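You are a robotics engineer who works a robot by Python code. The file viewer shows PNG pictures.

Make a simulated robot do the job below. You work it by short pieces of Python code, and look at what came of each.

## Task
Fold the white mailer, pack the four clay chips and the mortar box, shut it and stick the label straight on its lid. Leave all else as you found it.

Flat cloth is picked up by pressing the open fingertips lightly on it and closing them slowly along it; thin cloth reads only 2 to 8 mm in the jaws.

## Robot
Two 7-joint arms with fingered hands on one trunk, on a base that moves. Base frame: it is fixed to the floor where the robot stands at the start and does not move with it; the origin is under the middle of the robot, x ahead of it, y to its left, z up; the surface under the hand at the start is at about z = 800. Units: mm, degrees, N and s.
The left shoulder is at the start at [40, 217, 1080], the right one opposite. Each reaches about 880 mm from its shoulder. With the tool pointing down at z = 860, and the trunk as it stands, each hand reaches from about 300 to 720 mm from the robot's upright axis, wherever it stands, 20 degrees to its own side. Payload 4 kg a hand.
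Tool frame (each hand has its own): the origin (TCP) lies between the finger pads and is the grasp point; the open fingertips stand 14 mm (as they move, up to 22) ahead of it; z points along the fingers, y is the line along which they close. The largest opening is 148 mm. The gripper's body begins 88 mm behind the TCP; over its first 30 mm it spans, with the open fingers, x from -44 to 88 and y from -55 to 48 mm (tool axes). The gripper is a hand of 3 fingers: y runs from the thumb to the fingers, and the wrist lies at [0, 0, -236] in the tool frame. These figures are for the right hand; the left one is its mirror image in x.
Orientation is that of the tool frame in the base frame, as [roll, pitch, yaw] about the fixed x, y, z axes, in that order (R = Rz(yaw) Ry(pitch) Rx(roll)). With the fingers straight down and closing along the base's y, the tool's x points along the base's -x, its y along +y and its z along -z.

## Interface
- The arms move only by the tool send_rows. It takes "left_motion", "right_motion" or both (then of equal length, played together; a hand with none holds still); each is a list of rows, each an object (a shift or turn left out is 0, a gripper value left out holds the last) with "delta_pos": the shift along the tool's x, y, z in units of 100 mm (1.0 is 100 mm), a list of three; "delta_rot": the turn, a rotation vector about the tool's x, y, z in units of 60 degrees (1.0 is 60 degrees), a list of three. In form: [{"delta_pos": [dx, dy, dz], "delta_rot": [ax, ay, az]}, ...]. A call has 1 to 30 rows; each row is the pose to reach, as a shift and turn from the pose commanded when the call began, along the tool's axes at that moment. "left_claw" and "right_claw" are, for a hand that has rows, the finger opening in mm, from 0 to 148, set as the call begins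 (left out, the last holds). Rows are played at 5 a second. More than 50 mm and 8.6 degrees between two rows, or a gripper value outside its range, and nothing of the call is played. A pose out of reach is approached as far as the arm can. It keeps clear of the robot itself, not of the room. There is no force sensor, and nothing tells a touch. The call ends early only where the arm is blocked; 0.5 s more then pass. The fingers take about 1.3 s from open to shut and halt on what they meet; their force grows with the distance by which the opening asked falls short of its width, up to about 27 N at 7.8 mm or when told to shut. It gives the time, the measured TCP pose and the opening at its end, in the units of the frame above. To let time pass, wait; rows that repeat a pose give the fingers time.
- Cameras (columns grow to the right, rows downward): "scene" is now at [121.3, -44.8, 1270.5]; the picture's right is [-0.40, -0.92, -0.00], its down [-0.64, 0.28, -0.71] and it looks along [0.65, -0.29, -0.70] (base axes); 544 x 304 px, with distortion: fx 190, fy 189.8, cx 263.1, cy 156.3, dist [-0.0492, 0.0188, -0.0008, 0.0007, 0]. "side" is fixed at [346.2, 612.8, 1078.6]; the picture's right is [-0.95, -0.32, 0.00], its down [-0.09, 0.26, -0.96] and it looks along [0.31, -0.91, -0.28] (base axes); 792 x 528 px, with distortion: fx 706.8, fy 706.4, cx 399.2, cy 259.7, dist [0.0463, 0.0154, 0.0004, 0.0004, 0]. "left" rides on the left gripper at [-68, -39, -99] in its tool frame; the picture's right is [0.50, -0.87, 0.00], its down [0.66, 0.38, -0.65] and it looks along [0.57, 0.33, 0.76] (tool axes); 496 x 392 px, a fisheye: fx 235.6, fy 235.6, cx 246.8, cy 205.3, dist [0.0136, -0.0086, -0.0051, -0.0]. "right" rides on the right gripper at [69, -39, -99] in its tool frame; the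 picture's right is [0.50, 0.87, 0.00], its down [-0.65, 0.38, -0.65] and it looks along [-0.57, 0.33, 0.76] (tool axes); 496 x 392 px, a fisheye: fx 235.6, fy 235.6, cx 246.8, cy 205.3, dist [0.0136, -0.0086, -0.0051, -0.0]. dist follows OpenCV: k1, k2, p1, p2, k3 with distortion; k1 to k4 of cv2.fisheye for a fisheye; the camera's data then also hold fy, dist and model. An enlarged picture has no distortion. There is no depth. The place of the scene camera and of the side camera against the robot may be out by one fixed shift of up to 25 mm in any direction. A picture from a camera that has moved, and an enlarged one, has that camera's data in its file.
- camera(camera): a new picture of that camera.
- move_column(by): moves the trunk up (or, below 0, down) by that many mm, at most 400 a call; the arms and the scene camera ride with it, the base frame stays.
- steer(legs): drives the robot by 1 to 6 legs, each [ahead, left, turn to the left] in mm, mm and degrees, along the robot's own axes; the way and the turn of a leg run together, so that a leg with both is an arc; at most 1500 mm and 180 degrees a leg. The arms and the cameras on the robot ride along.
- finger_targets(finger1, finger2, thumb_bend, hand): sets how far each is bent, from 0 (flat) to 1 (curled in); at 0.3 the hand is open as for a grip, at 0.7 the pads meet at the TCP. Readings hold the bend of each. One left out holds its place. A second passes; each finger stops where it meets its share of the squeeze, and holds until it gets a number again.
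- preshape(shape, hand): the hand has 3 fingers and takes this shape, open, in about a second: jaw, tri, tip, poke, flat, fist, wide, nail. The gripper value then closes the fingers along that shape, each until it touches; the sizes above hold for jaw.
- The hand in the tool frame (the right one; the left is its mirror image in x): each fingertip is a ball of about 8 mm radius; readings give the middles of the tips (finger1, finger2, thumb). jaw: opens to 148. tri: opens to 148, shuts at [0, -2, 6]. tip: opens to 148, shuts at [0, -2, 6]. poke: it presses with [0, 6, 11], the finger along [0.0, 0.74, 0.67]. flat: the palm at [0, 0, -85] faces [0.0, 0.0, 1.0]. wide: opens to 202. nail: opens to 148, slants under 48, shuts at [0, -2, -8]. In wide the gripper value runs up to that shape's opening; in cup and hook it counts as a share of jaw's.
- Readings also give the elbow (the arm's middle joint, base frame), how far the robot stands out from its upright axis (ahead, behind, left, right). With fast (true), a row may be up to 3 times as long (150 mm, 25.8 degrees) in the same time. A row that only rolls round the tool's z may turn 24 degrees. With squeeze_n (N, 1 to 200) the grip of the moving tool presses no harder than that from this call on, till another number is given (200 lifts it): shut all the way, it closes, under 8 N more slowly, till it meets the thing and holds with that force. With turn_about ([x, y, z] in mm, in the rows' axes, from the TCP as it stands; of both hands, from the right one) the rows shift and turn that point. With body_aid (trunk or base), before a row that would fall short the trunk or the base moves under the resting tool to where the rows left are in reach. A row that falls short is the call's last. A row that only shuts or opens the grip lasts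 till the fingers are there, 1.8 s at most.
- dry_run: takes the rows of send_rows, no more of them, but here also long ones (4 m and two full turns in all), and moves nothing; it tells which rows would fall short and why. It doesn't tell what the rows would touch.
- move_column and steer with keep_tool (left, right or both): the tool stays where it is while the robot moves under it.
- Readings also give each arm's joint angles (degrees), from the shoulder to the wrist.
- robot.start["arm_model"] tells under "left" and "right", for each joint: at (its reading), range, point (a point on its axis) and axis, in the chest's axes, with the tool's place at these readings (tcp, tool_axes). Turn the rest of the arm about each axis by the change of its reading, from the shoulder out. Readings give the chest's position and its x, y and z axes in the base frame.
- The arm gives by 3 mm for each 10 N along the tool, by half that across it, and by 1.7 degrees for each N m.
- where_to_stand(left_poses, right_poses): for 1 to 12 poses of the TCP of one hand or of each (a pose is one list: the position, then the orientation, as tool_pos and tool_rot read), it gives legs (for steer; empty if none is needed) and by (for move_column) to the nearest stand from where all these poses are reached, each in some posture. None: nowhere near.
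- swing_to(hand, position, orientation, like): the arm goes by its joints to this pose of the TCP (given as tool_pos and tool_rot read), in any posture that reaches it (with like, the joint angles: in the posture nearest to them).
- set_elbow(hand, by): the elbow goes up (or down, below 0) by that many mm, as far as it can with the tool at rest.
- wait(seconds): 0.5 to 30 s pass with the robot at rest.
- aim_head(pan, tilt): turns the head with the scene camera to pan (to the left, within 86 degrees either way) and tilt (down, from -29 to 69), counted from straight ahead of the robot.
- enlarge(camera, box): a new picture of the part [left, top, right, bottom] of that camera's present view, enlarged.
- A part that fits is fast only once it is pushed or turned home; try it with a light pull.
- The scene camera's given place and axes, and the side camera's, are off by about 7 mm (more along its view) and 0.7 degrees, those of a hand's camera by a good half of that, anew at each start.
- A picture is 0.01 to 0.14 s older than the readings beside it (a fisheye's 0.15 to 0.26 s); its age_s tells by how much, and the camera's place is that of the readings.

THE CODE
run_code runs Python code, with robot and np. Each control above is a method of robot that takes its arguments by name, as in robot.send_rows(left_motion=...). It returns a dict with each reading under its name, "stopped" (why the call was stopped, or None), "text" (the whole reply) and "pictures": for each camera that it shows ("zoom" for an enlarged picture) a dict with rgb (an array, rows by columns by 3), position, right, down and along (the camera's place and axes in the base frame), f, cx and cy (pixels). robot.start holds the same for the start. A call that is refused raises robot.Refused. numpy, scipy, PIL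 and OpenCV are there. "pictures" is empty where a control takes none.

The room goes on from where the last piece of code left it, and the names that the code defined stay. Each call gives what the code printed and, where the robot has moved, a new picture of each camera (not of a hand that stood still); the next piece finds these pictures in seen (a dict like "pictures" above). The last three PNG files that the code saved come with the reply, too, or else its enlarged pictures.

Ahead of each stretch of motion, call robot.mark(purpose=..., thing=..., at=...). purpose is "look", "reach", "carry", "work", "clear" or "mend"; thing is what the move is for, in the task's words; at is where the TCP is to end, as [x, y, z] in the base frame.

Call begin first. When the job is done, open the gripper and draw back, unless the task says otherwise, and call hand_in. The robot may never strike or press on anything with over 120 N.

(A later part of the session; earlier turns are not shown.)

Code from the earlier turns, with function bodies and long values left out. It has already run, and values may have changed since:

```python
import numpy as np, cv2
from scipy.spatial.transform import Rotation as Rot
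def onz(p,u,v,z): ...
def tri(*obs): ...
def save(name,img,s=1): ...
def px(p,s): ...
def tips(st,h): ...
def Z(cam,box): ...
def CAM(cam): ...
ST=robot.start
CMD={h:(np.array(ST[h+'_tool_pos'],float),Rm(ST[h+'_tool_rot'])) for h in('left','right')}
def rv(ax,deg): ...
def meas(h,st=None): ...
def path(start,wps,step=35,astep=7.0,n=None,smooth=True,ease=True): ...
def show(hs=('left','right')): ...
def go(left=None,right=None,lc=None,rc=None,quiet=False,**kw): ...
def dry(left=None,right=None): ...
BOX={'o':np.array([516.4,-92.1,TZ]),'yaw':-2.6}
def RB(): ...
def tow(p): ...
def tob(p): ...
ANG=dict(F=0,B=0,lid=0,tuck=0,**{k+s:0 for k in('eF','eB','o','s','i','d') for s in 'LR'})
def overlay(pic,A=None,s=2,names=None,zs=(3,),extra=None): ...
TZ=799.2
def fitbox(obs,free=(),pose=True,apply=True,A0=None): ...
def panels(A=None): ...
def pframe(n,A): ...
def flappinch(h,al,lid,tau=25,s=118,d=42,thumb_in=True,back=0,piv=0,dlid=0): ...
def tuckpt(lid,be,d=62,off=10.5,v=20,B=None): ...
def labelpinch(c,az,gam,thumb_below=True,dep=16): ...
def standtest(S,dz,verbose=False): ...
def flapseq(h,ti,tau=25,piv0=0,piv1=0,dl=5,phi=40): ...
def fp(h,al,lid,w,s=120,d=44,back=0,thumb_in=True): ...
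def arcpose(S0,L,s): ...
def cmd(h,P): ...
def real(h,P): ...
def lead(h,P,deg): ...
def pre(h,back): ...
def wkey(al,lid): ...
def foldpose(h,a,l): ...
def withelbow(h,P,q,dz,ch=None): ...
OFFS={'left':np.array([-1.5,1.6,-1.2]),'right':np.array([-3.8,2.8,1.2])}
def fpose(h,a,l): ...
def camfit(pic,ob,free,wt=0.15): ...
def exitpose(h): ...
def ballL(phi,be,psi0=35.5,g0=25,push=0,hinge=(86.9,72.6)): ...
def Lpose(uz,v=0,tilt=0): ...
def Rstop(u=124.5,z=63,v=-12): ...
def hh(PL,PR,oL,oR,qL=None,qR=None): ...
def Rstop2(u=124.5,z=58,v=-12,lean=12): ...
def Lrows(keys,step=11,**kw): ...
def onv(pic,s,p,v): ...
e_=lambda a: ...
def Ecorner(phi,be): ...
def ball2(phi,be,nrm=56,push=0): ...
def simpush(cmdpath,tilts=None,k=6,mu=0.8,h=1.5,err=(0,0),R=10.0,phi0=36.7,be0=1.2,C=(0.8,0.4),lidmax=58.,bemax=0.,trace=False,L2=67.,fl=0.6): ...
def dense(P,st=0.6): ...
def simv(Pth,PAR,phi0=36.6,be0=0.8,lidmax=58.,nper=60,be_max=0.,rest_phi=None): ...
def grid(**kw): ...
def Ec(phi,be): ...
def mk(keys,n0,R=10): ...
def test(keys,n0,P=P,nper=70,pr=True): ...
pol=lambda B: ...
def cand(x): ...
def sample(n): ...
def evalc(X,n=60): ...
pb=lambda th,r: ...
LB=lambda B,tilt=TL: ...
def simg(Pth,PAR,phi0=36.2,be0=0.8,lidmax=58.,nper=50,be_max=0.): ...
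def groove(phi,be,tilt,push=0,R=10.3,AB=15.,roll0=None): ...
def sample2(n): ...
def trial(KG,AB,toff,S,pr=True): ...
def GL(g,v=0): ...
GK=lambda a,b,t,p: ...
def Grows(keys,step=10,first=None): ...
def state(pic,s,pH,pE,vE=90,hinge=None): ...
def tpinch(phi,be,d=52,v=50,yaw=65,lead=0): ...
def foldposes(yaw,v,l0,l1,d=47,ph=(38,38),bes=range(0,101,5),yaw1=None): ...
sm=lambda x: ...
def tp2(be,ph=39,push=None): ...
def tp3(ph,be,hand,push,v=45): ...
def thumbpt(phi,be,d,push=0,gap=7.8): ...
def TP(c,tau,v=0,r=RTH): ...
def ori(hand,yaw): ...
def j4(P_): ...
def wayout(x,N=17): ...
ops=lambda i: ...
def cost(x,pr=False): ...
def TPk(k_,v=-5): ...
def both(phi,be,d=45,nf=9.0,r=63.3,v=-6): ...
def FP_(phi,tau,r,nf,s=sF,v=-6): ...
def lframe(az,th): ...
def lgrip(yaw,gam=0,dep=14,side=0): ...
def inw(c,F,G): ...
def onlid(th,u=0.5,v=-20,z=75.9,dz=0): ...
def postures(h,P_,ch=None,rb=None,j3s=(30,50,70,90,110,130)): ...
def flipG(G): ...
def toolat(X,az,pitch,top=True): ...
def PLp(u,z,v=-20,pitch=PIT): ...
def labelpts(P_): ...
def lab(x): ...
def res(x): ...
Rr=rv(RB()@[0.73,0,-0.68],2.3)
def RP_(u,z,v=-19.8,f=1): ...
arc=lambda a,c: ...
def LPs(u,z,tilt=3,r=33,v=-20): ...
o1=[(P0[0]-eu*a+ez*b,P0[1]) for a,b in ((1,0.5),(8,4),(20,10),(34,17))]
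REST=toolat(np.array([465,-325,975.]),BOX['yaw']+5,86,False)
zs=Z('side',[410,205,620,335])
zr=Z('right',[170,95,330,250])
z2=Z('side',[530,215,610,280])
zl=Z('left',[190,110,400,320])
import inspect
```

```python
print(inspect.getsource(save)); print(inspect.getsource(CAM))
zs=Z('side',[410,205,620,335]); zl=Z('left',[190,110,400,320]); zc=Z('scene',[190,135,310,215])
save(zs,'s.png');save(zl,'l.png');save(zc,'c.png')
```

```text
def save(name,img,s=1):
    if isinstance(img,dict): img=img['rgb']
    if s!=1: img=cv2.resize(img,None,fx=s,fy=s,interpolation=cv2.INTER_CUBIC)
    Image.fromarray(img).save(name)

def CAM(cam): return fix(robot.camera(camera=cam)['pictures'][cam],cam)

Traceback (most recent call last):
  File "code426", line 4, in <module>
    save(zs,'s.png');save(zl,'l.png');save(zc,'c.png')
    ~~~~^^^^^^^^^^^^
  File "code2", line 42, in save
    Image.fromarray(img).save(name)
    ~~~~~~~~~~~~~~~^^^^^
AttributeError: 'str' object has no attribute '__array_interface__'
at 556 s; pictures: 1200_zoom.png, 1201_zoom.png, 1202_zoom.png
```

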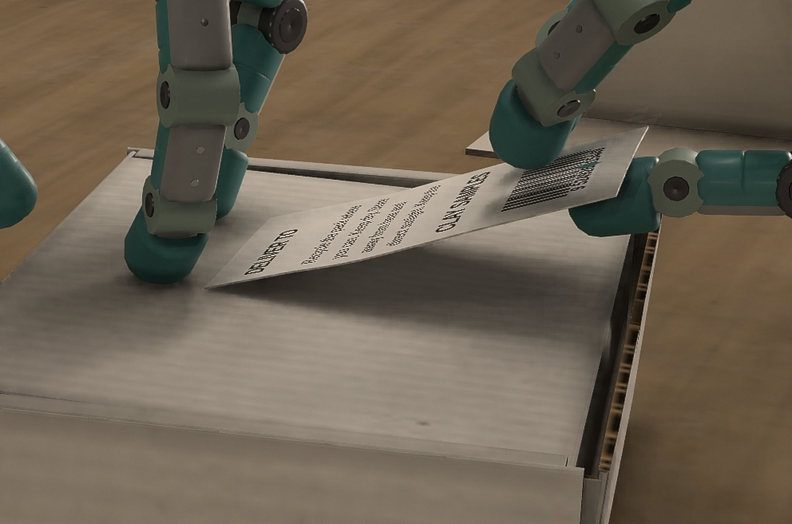

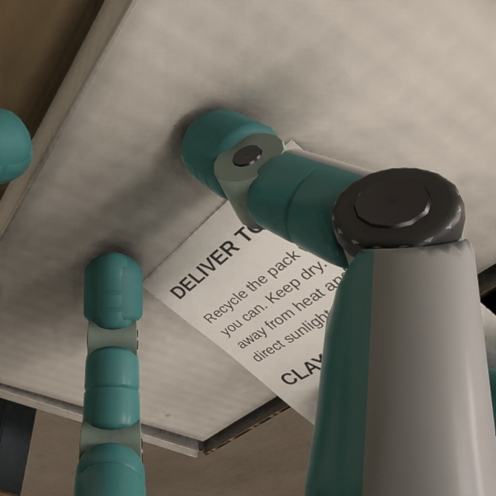

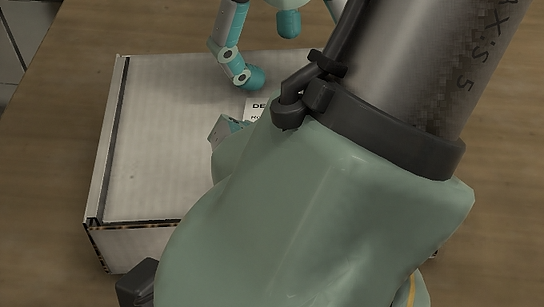

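```python
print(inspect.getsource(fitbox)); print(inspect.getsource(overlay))
for p in [(205,288),(270,217)]:
    print('side',np.round(tob(onz(zs,*p,799.2+74.5)),1))
for p in [(144,283),(292,141)]:
    print('left',np.round(tob(onz(zl,*p,799.2+74.5)),1))
for a,b in [((205,288),(144,283)),((270,217),(292,141))]:
    X,e=tri((zs,*a),(zl,*b));print(np.round(tob(X),1),e)
print(onv(zs,1,(612,201),16.5),onv(zs,1,(649,126),-59))
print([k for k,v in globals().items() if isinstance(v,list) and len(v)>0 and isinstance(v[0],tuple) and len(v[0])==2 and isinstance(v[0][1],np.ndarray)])
```

```text
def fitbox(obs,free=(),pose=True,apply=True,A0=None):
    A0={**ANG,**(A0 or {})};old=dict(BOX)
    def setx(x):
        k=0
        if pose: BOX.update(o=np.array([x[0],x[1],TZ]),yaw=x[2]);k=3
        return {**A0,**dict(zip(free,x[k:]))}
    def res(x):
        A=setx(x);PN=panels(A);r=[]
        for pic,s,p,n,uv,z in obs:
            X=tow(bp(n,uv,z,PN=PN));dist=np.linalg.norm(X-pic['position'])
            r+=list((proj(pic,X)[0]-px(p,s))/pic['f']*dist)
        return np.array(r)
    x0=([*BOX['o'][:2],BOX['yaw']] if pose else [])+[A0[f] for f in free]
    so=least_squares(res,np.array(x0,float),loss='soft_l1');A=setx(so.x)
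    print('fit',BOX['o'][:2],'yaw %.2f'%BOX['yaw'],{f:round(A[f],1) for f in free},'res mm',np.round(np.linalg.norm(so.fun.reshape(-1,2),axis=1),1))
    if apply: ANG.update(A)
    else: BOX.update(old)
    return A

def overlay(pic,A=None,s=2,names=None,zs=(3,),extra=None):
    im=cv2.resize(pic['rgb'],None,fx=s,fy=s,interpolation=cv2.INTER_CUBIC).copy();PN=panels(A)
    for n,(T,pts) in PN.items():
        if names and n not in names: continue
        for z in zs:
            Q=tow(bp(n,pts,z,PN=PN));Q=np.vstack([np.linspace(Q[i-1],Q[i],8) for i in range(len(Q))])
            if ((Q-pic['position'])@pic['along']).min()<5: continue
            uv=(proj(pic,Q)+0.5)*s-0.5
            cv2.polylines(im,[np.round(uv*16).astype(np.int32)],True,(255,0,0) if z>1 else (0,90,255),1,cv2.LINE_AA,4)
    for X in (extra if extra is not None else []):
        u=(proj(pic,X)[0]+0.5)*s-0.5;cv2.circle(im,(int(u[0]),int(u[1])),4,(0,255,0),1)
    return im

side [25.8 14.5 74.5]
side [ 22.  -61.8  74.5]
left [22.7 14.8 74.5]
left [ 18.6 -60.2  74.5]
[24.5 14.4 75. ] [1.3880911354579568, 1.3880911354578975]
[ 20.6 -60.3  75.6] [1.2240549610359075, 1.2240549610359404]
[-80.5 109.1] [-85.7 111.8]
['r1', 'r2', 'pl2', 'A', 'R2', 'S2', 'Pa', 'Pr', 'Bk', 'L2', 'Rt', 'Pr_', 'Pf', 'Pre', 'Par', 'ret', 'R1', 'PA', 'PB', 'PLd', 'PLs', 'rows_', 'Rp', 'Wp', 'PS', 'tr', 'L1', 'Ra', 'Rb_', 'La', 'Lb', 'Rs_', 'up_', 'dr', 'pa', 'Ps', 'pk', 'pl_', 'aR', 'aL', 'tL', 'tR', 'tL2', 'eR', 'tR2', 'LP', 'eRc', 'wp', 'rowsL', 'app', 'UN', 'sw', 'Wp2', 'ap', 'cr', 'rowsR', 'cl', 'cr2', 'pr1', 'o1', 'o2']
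at 556 s; pictures: none, as the robot has not moved
```

```python
print(ANG); print(list(panels(ANG).keys()))
zs2=Z('side',[380,205,650,400]); zc2=Z('scene',[195,135,300,215]); zl2=Z('left',[120,60,420,360])
save('s.png',overlay(zs2,s=2)); save('c.png',overlay(zc2,s=2)); save('l.png',overlay(zl2,s=2))
```

```text
{'F': 87, 'B': 90, 'lid': np.float64(91.14709609719273), 'tuck': 88, 'eFL': 90, 'eFR': 90, 'eBL': 90, 'eBR': 90, 'oL': 90, 'oR': 90, 'sL': 90, 'sR': 90, 'iL': 90, 'iR': 90, 'dL': 90, 'dR': 90, 'tilt': 0, 'tv': 126.0}
['base', 'F', 'B', 'lid', 'tuck', 'eFL', 'eBL', 'oL', 'sL', 'iL', 'dL', 'slotL0', 'slotL1', 'eFR', 'eBR', 'oR', 'sR', 'iR', 'dR', 'slotR0', 'slotR1']
at 556 s; pictures: s.png, c.png, l.png
```

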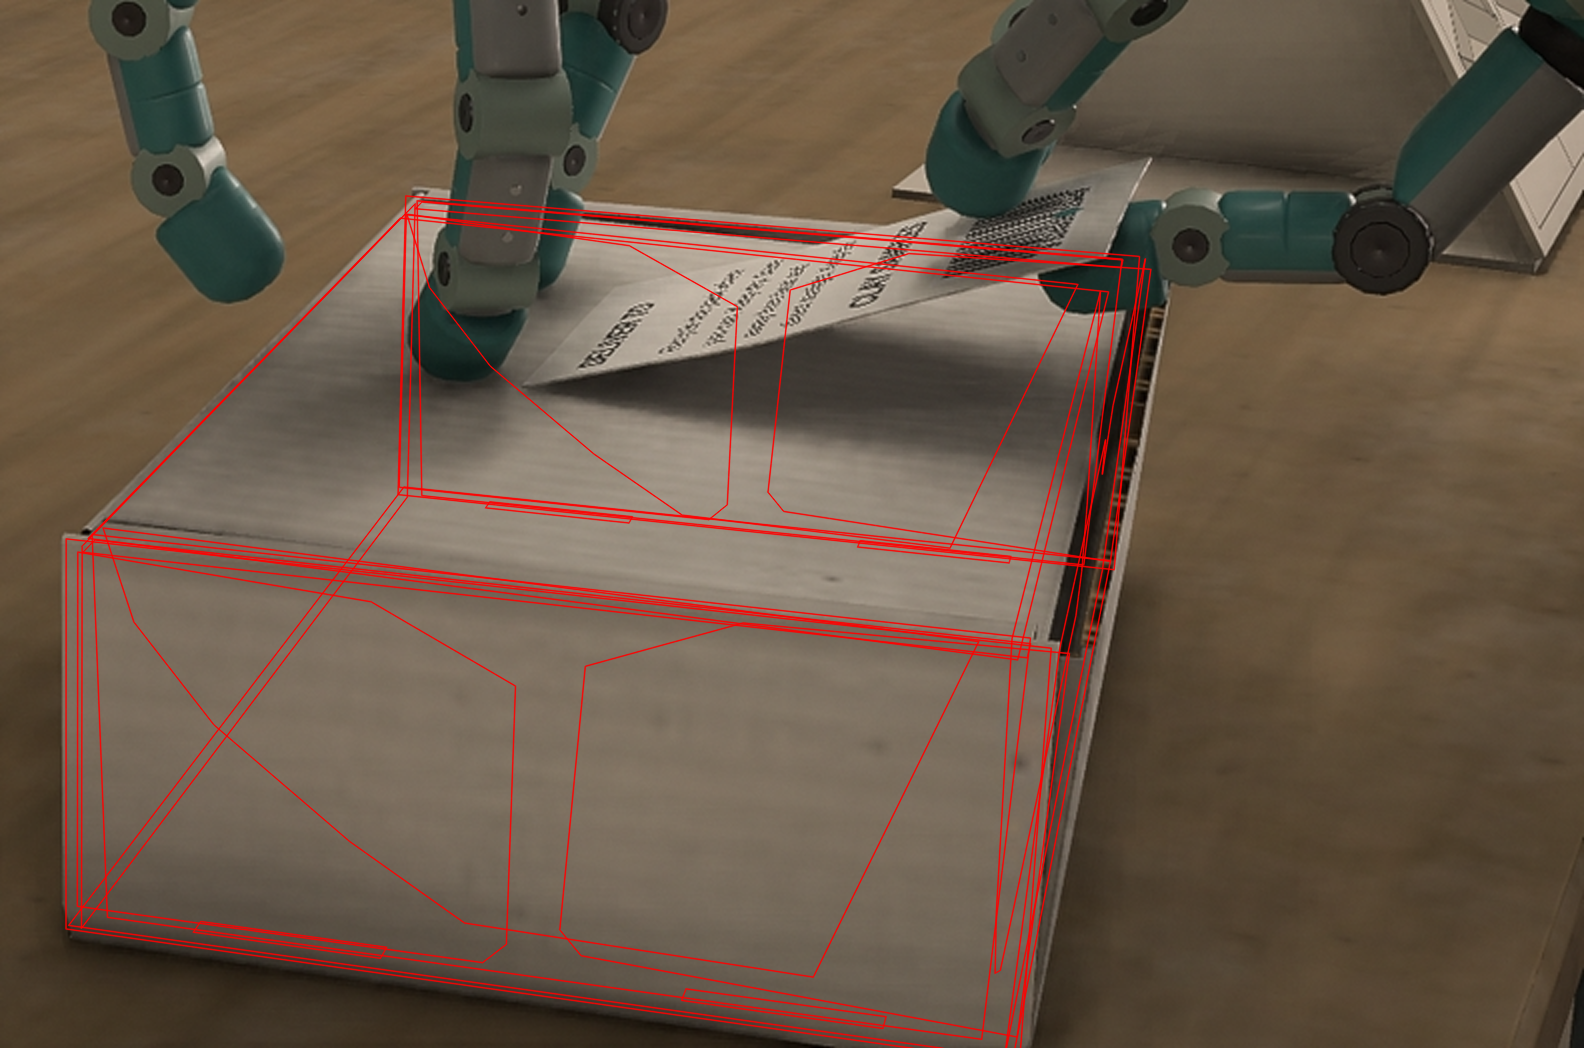

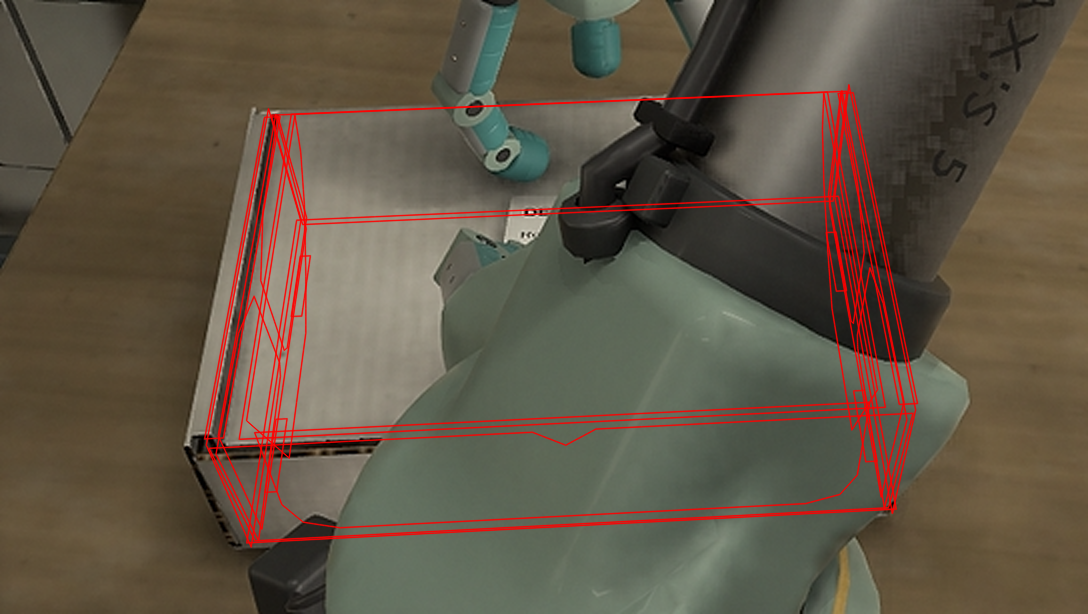

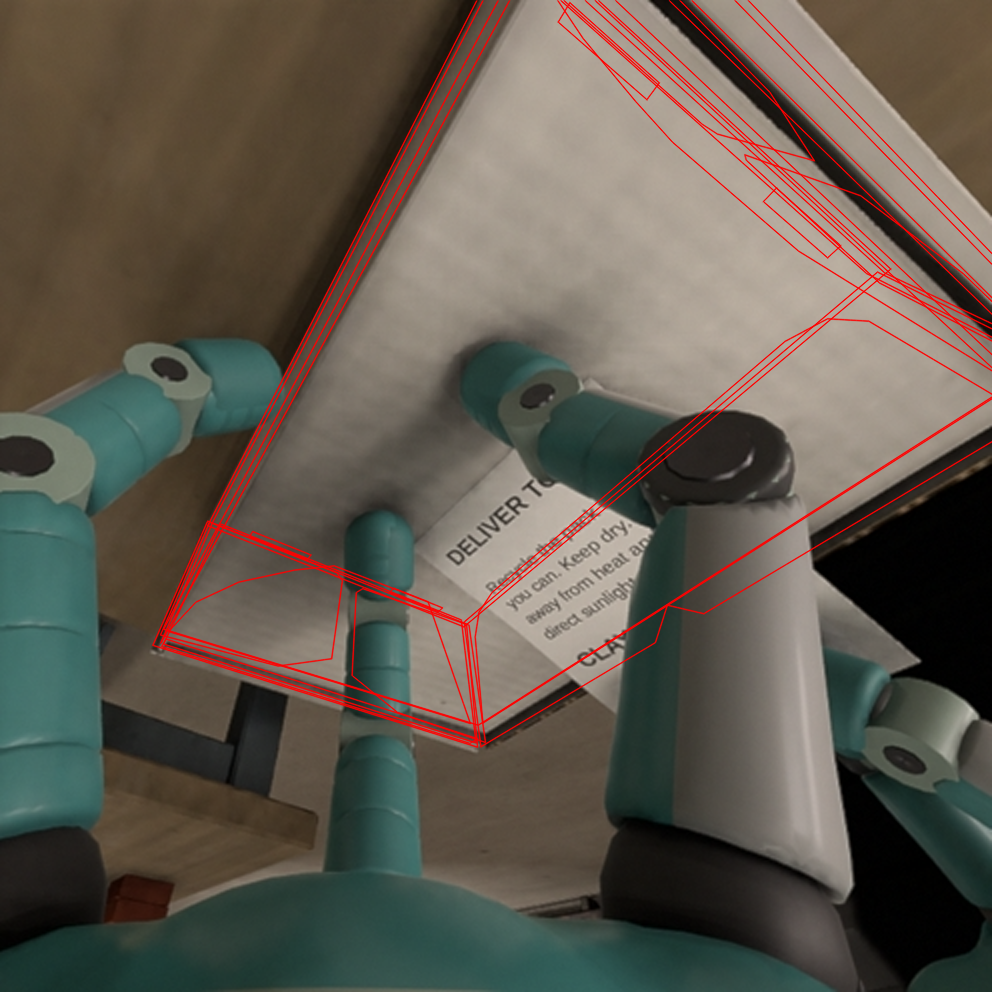

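```python
def hd(pic,s,a,b,z):
    A=tob(onz(pic,*px(a,s),TZ+z));B=tob(onz(pic,*px(b,s),TZ+z));d=B-A
    return np.round(A[:2],1),np.round(B[:2],1),round(float((np.degrees(np.arctan2(d[1],d[0]))+45)%90-45),2)
print('side back',hd(zs2,2,(92,527),(411,203),75.5))
print('side lidfront',hd(zs2,2,(1043,628),(1123,314),71.5))
print('side frontwall',hd(zs2,2,(1087,657),(1165,307),72))
print('side leftwall top',hd(zs2,2,(62,534),(1061,643),76))
print('side label far',hd(zs2,2,(524,386),(612,283),74.5))
print('left back',hd(zl2,2,(474,0),(152,650),75.5))
print('left lid side',hd(zl2,2,(650,0),(992,340),73.5))
print('left label far',hd(zl2,2,(416,546),(590,379),74.5))
print('scene back',hd(zc2,2,(275,112),(640,98),75.5))
print('scene left',hd(zc2,2,(250,110),(184,441),76))
```

```text
side back (array([ 78.7, 120.2]), array([  78.3, -112.4]), -0.1)
side lidfront (array([-80.1, 107.8]), array([-81.4, -85.2]), -0.38)
side frontwall (array([-87.9, 120.1]), array([-89.6, -91.7]), -0.46)
side leftwall top (array([ 82. , 126.5]), array([-84. , 125.8]), 0.24)
side label far (array([25.7, 13.9]), array([ 23.1, -64.1]), -1.94)
left back (array([  85., -102.]), array([ 81.6, 125.1]), 0.86)
left lid side (array([  59.9, -116.9]), array([ -52.9, -115.3]), -0.77)
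left label far (array([22.8, 14.5]), array([ 18.7, -60.1]), -3.15)
scene back (array([ 78.6, 119.9]), array([ 77.9, -33.8]), -0.26)
scene left (array([ 79.9, 130.4]), array([-81.6, 130.7]), -0.11)
at 556 s; pictures: none, as the robot has not moved
```

```python
PL_up=cmd('left',LPs(38,99,v=-20))
robot.mark(purpose='mend',thing='the label',at=[float(x) for x in meas('right')[0]])
rl=path(CMD['left'],[PL_up],n=5)
go(left=rl,right=[CMD['right']]*5,rc=0)
```

```text
t 557.8
left pos [ 542.9 -111.7  904.2] err [-0.9  3.1 -1.6] aerr 0.4 open 50.5 q [97.3, 7.8, -95.8, 78.2, -117.1, 103.4, -82.9] 
   tips(box) [[88.8, -18.9, 100.7], [38.8, 10.4, 98.2], [39.7, -47.0, 98.6]]
right pos [ 419.6 -118.2  917.6] err [-3.   1.8  2.2] aerr 0.4 open 4.8 q [119.4, -3.7, -123.3, 140.0, -158.6, 103.9, -58.8] 
   tips(box) [[-62.1, -15.5, 116.4], [-63.3, -27.0, 116.4], [-71.8, -20.6, 107.7]]
at 558 s; pictures: scene, right, left, side
```

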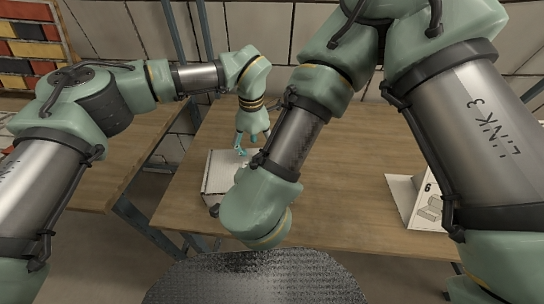

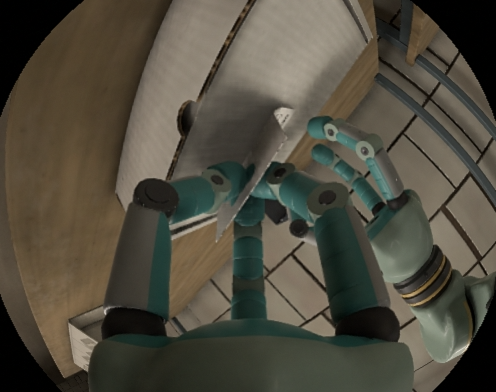

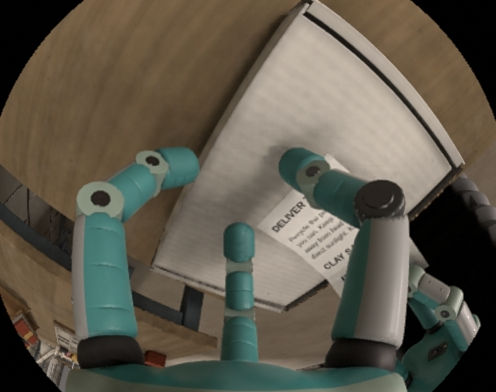

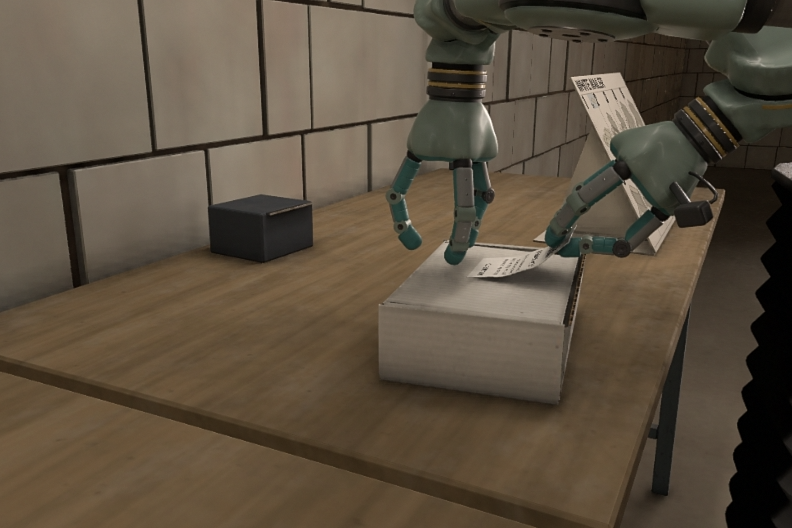

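```python
zs=Z('side',[430,205,620,330]); zl=Z('left',[200,110,400,310]); zr=Z('right',[170,80,350,260])
save('s.png',zs,2); save('l.png',zl,2); save('r.png',zr,2)
```

```text
at 558 s; pictures: s.png, l.png, r.png
```

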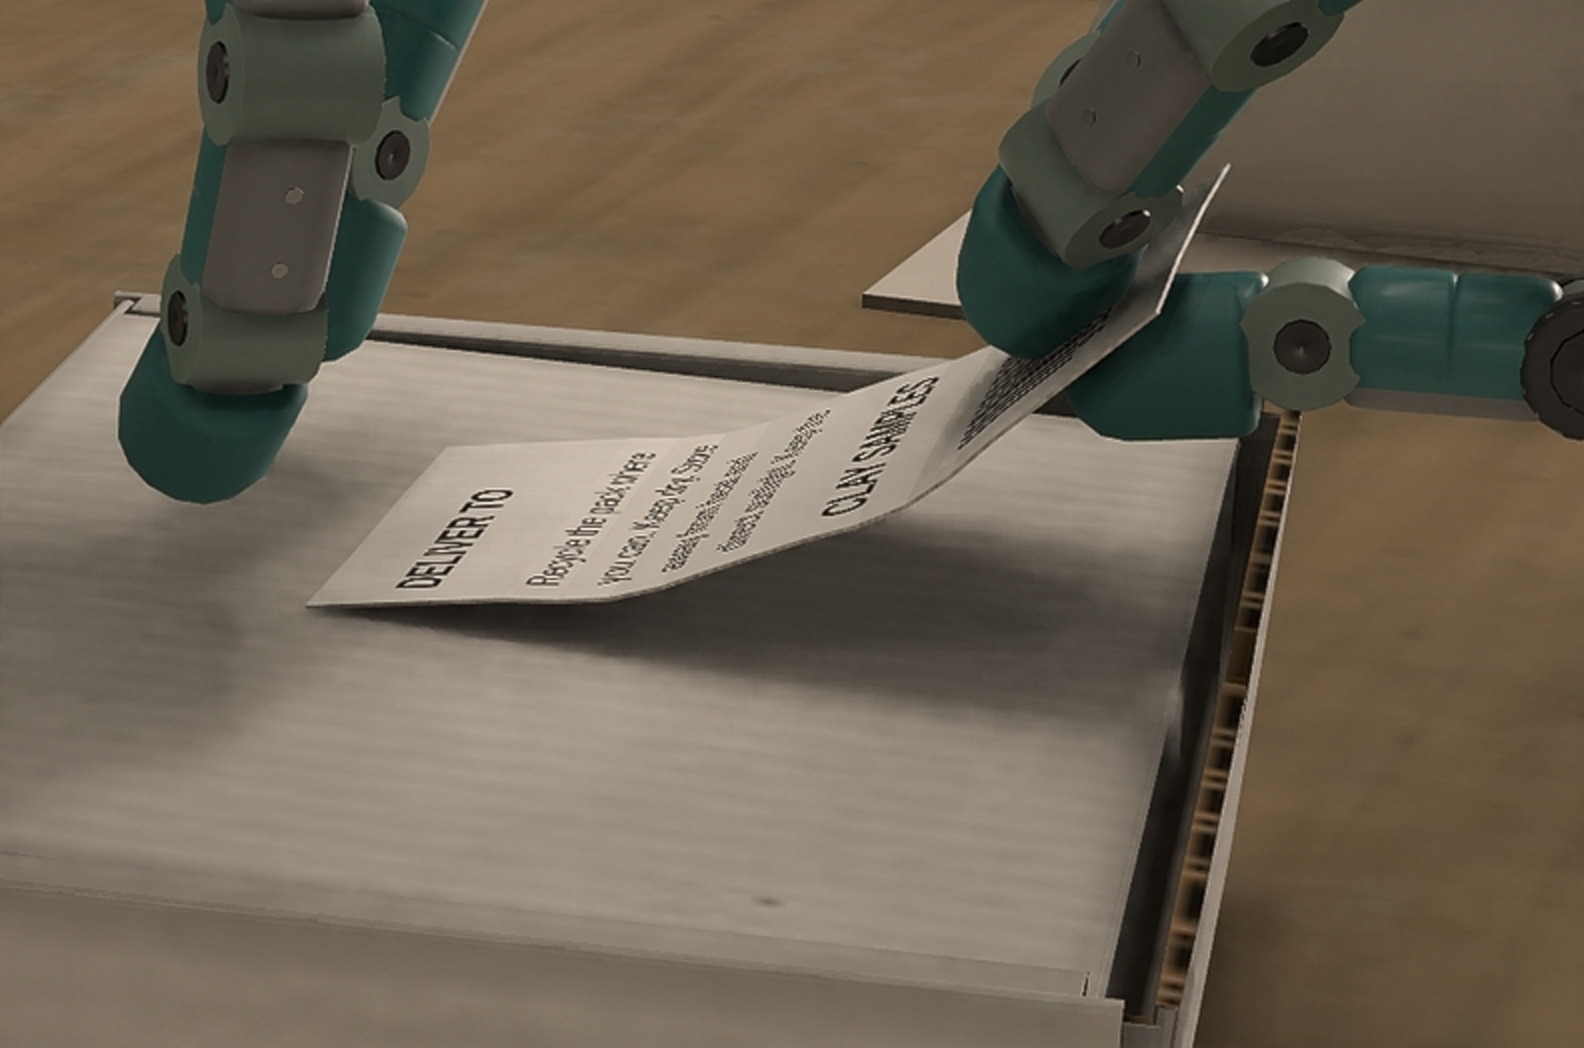

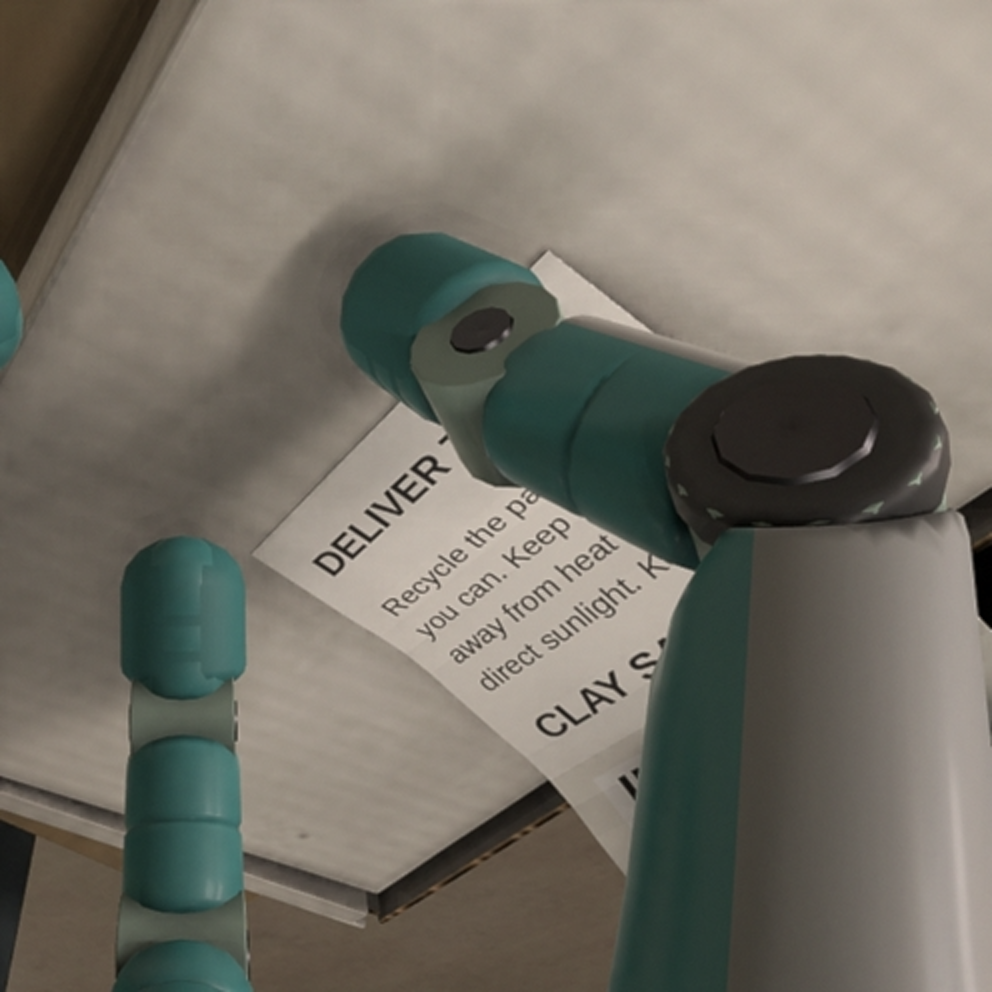

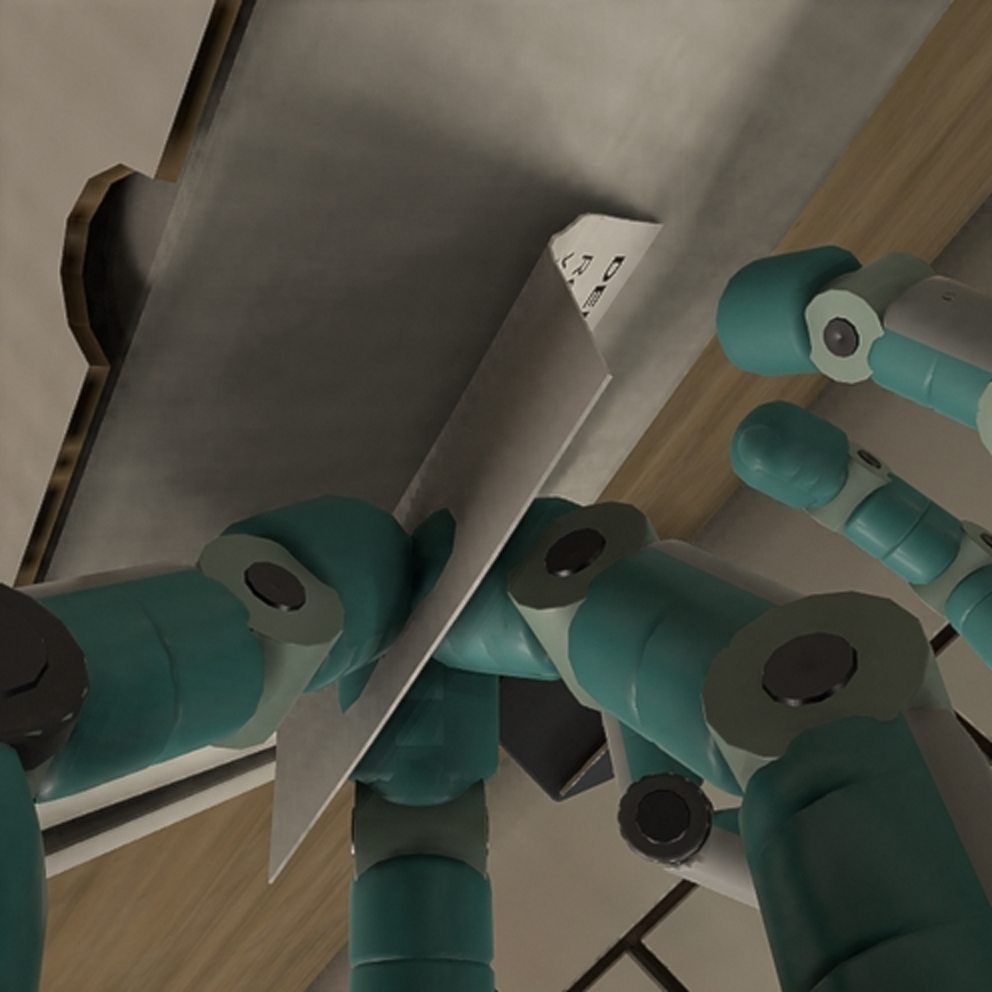

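```python
def T2(*o):
    X,e=tri(*[(p,*px(q,2)) for p,q in o]);return np.round(tob(X),1),np.round(e,1)
print('far L',T2((zs,(306,605)),(zl,(549,250))))
print('far R',T2((zs,(444,447)),(zl,(252,553))))
print('far R?',T2((zs,(444,447)),(zr,(662,223))))
print('front R',T2((zs,(1229,164)),(zr,(611,376))))
print('front L',T2((zs,(1160,314)),(zr,(271,883))))
print(hd(zs,2,(306,605),(444,447),74.5),hd(zl,2,(549,250),(252,553),74.5))
for p in [(306,605),(612,599),(908,506),(1160,314)]: print(np.round(onv(zs,2,p,16),1))
p,R=meas('right');print('pinch',tob(p+R@[0,-2.5,6]))
print(Rot.from_matrix(RB().T@R).as_euler('xyz',degrees=True), (RB().T@R).round(3))
```

```text
far L (array([ 23.4, -52.2,  60.2]), array([14.1, 14.1]))
far R (array([17.8,  4.4, 90.2]), array([9.3, 9.3]))
far R? (array([ 4.5, 17.4, 91.2]), array([6.1, 6.1]))
front R (array([-85.3,  22.4, 134. ]), array([6.3, 6.3]))
front L (array([-71.7, -62.6, 111.2]), array([10.3, 10.3]))
(array([23.3, 14.7]), array([ 20.1, -61.9]), -2.4) (array([ 15.8, -58.4]), array([19.9, 17.5]), -3.09)
[23.1 74.9]
[-14.6  79.4]
[-49.2  94.4]
[-76.7 120.3]
pinch [-65.2 -20.7 112.5]
[131.9  -2.   88.6] [[ 0.   0.7  0.7]
 [ 1.  -0.   0. ]
 [ 0.   0.7 -0.7]]
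at 558 s; pictures: none, as the robot has not moved
```

```python
print('far L',T2((zs,(306,605)),(zl,(252,553)),(zr,(662,223))))
print('far R',T2((zs,(444,447)),(zl,(549,250))))
print('front R',T2((zs,(1229,164)),(zr,(271,883))))
print('front L',T2((zs,(1160,314)),(zr,(611,376))))
print('h2 L',T2((zs,(908,506)),(zr,(550,243))))
print('h1 L',T2((zs,(612,599)),(zr,(583,214)),(zl,(410,655))))
print(np.round((RB().T@R).tolist(),3).tolist())
print(np.round(Rot.from_matrix(Rr).as_rotvec(degrees=True),2))
```

```text
far L (array([22.1, 15.6, 76.2]), array([1.6, 1.2, 0.9]))
far R (array([ 18.2, -58.6,  76.1]), array([1.4, 1.4]))
front R (array([-80.2, -53.9, 124.1]), array([0.9, 0.9]))
front L (array([-76.6,  20.4, 122.6]), array([1.2, 1.2]))
h2 L (array([-49.1,  18.9,  96.3]), array([1.1, 1.1]))
h1 L (array([-15.7,  17.2,  81.6]), array([2. , 1.1, 1.5]))
[[0.024, 0.667, 0.745], [0.999, -0.042, 0.006], [0.035, 0.744, -0.667]]
[ 1.7  0.1 -1.6]
at 558 s; pictures: none, as the robot has not moved
```

```python
def pin(P,h='right'): return np.round(tob(P[0]+OFFS[h]+P[1]@[0,-2.5,6]),1).tolist()
for nm in ['o1','o2','pr1','cl','cr','cr2','rowsR']:
    L=globals()[nm];print(nm,len(L),[pin(P) for P in L][:12])
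print(ST.keys())
```

```text
o1 4 [[-38.3, -18.8, 99.0], [-45.3, -18.8, 102.5], [-57.3, -18.8, 108.5], [-71.3, -18.8, 115.5]]
o2 9 [[-73.1, -30.5, 125.9], [-74.5, -48.2, 136.0], [-70.9, -79.7, 144.9], [-58.7, -123.7, 153.1], [-50.5, -157.4, 160.7], [-44.2, -184.7, 167.3], [-39.4, -204.9, 172.4], [-35.9, -218.2, 175.9], [-33.4, -227.0, 178.4]]
pr1 6 [[55.7, -20.8, 108.4], [54.2, -20.8, 98.4], [53.7, -20.8, 90.4], [53.7, -20.8, 86.4], [53.7, -20.8, 83.9], [53.7, -20.8, 83.4]]
cl 10 [[81.3, 11.0, 146.1], [81.4, 11.0, 146.1], [81.4, 11.0, 146.1], [80.0, 9.2, 144.4], [76.5, 4.8, 140.0], [71.7, -1.3, 134.0], [66.4, -8.0, 127.5], [61.6, -14.1, 121.5], [58.1, -18.5, 117.1], [56.7, -20.3, 115.4]]
cr 14 [[287.1, -235.2, 158.9], [271.6, -231.2, 167.2], [251.4, -225.7, 172.4], [222.0, -218.5, 175.5], [182.4, -208.8, 178.3], [136.6, -196.2, 180.5], [92.1, -180.3, 181.8], [56.6, -159.5, 181.7], [25.3, -124.2, 178.7], [4.1, -88.5, 174.8], [-3.8, -63.7, 171.5], [-7.7, -45.3, 168.4]]
cr2 14 [[287.1, -235.2, 158.9], [271.6, -231.2, 168.2], [251.4, -225.7, 174.4], [222.0, -218.5, 178.5], [182.4, -208.8, 182.3], [136.6, -196.2, 184.5], [92.1, -180.3, 185.8], [56.6, -159.5, 185.7], [25.3, -124.2, 182.7], [4.1, -88.5, 178.8], [-3.8, -63.7, 175.5], [-7.7, -45.3, 172.4]]
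rowsR 10 [[-6.1, -21.6, 158.4], [-5.4, -21.0, 150.4], [-5.2, -20.8, 144.4], [-8.5, -20.8, 140.3], [-14.0, -20.8, 134.5], [-19.9, -20.8, 126.8], [-25.2, -20.8, 117.8], [-29.4, -20.8, 108.3], [-31.7, -20.8, 100.6], [-32.8, -20.8, 95.9]]
dict_keys(['stopped', 'text', 't', 'left_tool_pos', 'left_tool_rot', 'left_opening', 'left_shape', 'left_bend', 'left_fingertips', 'left_joint angles', 'left_elbow', 'right_tool_pos', 'right_tool_rot', 'right_opening', 'right_shape', 'right_bend', 'right_fingertips', 'right_joint angles', 'right_elbow', 'trunk travel left (down, up)', 'robot x, y, heading', 'stands out', 'chest position', 'chest axes', 'head pan, tilt', 'pictures', 'arm_model', "left joints allow a turn about the tool's z of", "right joints allow a turn about the tool's z of", 'cut short'])
at 558 s; pictures: none, as the robot has not moved
```

```python
C_1=(CMD['right'][0].copy(),CMD['right'][1].copy());pm,Rm_=meas('right');pin0=pm+Rm_@[0,-2.5,6]
def mvR(u,v,z,dy=2.7):
    Q=rv([0,0,1],dy);return (tow([u,v,z])+Q@(C_1[0]-pin0),Q@C_1[1])
rr=path(C_1,[mvR(-48,-22,112,1.6),mvR(-33,-23.3,109),mvR(-30.3,-23.3,103)],step=9)
print(len(rr),[pin(P) for P in rr]);dry(right=rr)
robot.mark(purpose='mend',thing='the label',at=[float(x) for x in real('right',rr[-1])[0]])
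go(right=rr)
zs=Z('side',[420,205,610,330]); zl=Z('left',[180,100,380,300]); zr=Z('right',[170,80,350,260])
save('s.png',zs,2); save('l.png',zl,2); save('r.png',zr,2)
```

```text
6 [[-62.1, -21.1, 112.9], [-55.6, -21.5, 112.7], [-47.1, -22.2, 112.2], [-38.0, -23.0, 110.8], [-33.5, -23.2, 108.3], [-31.8, -23.2, 103.4]]
every row is in reach
right fingertips at the last pose, as now bent (base frame): [[459.0, -114.0, 907.0], [460.0, -125.0, 906.0], [451.0, -119.0, 898.0]]
t 560.0
right pos [ 454.5 -119.5  908.3] err [-3.1  2.   2.4] aerr 0.2 open 4.1 q [117.9, 0.6, -126.8, 135.8, -161.4, 97.1, -62.8] 
   tips(box) [[-27.5, -17.7, 107.1], [-28.2, -29.2, 107.1], [-37.0, -23.2, 98.4]]
at 560 s; pictures: scene, right, side, s.png, l.png, r.png
```

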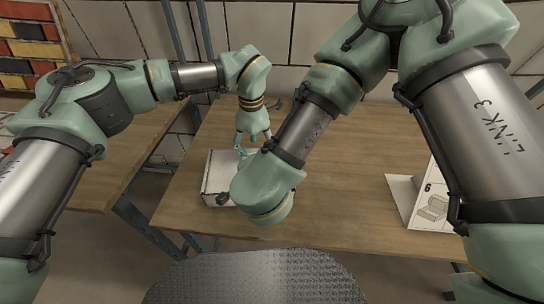

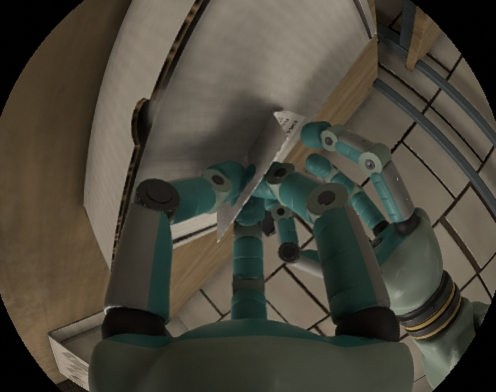

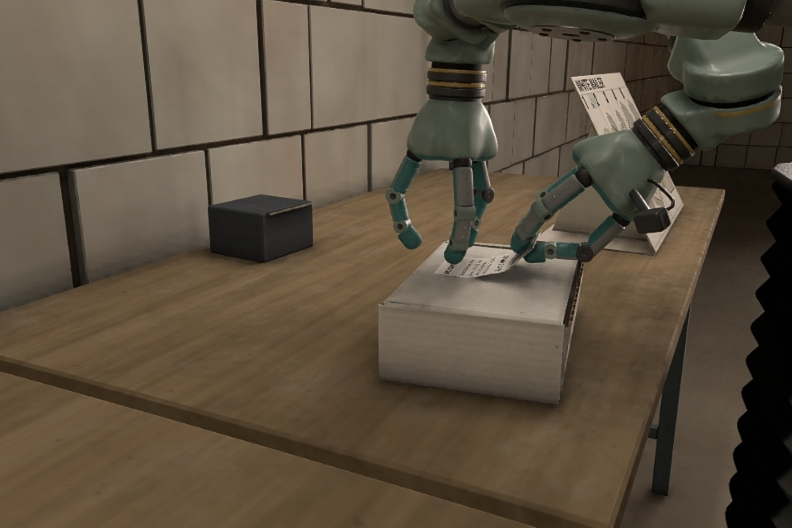

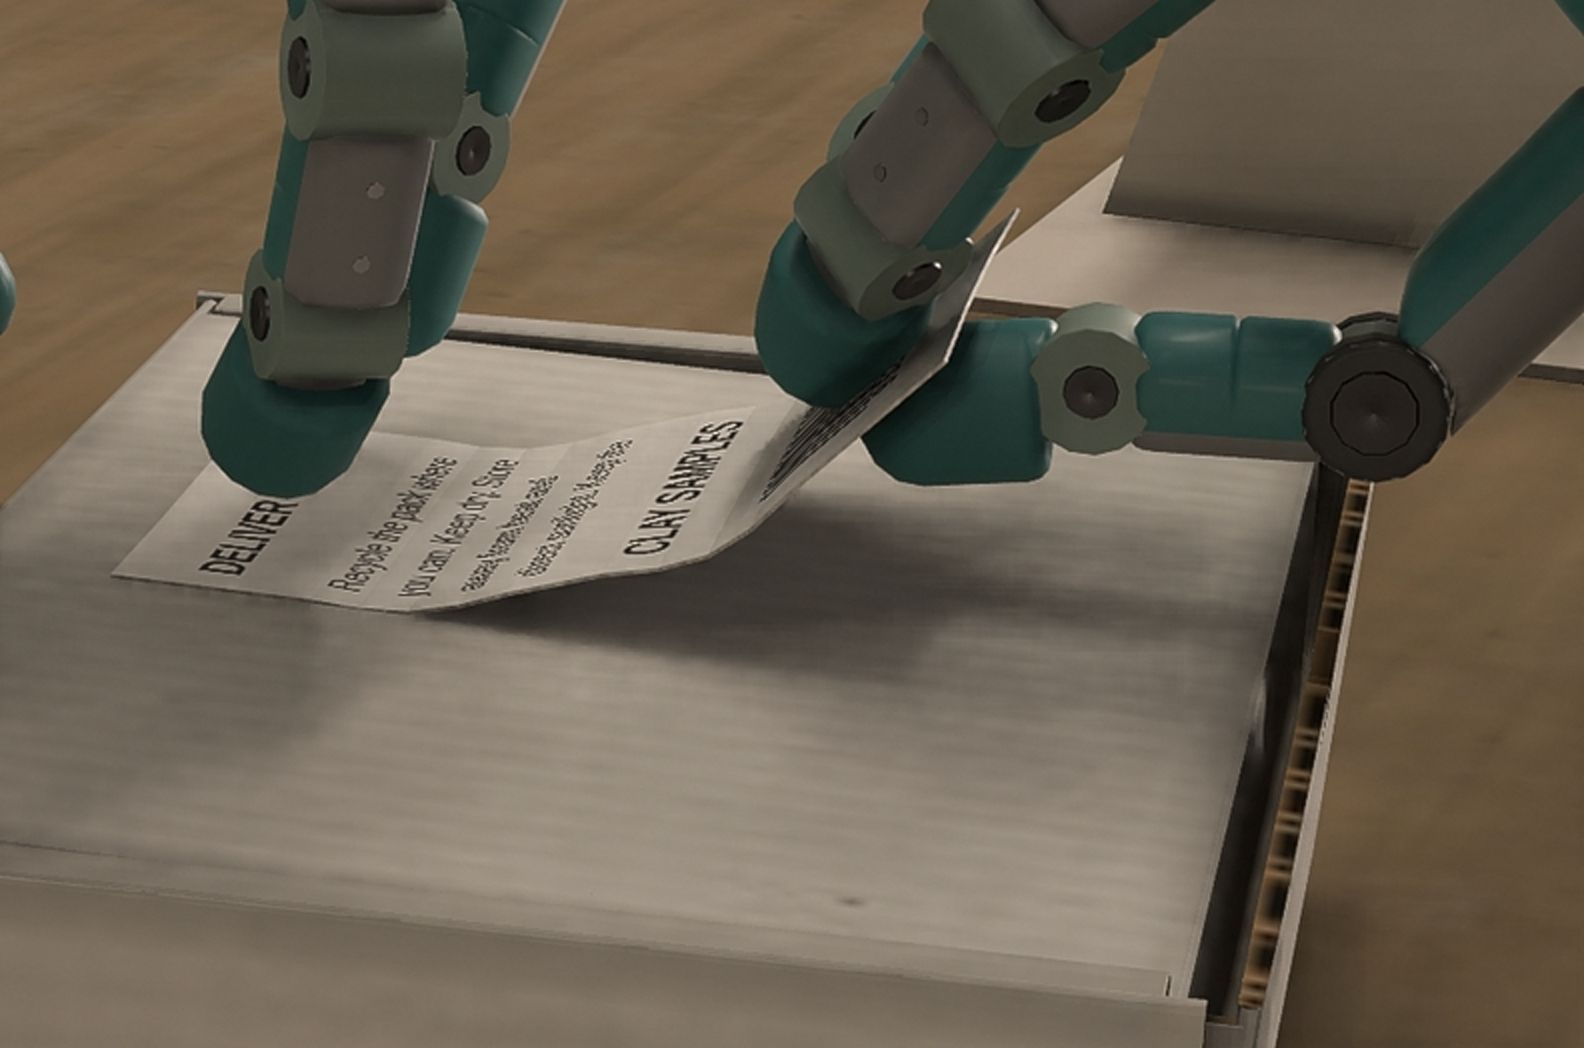

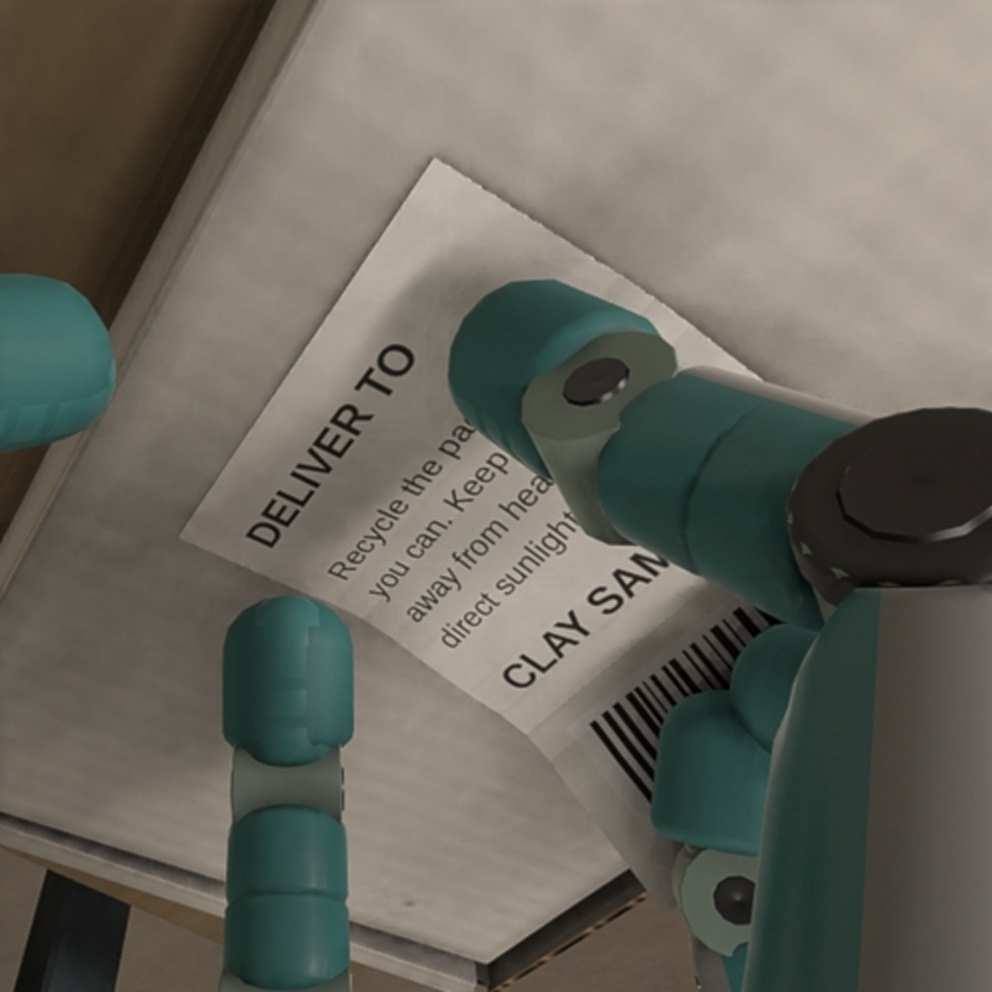

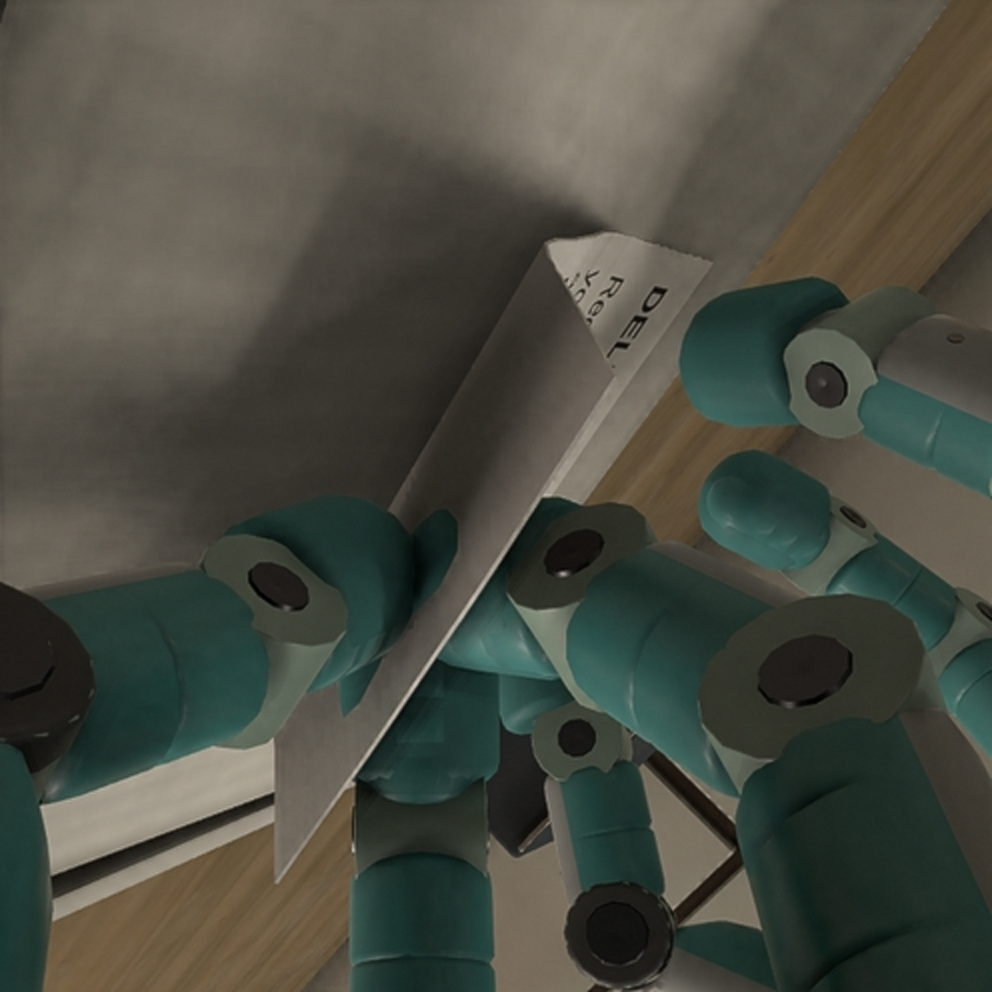

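```python
print('far L',T2((zs,(111,574)),(zl,(179,537)),(zr,(713,262))))
print('front R',T2((zs,(1018,209)),(zr,(276,882))))
print('front L',T2((zs,(948,361)),(zr,(614,377))))
print('left far edge',hd(zl,2,(179,537),(435,157),75.3))
print('left side edge',hd(zl,2,(435,157),(640,285),75.3))
print('left side edge L',hd(zl,2,(179,537),(384,634),75.3))
print('left lid back',hd(zl,2,(322,0),(0,600),75.5), hd(zl,2,(276,0),(0,560),73))
print('side edge L',hd(zs,2,(111,574),(412,611),75.3))
zl3=Z('left',[130,0,490,360]); save('l.png',zl3,3)
```

```text
far L (array([57.5, 15.5, 77.2]), array([2. , 1.3, 1.5]))
front R (array([-43.4, -58.6, 114.7]), array([1.3, 1.3]))
front L (array([-42.8,  15.8, 113. ]), array([1.3, 1.3]))
left far edge (array([55.9, 18. ]), array([ 55.1, -57.7]), -0.6)
left side edge (array([ 55.1, -57.7]), array([ 20.8, -57.9]), 0.42)
left side edge L (array([55.9, 18. ]), array([13.4, 18.8]), -1.08)
left lid back (array([ 76.8, -65.9]), array([77.5, 49.3]), -0.34) (array([ 81.4, -62.6]), array([80.6, 42.3]), 0.43)
side edge L (array([58.6, 15.4]), array([19.6, 18.8]), -4.88)
at 560 s; pictures: l.png
```

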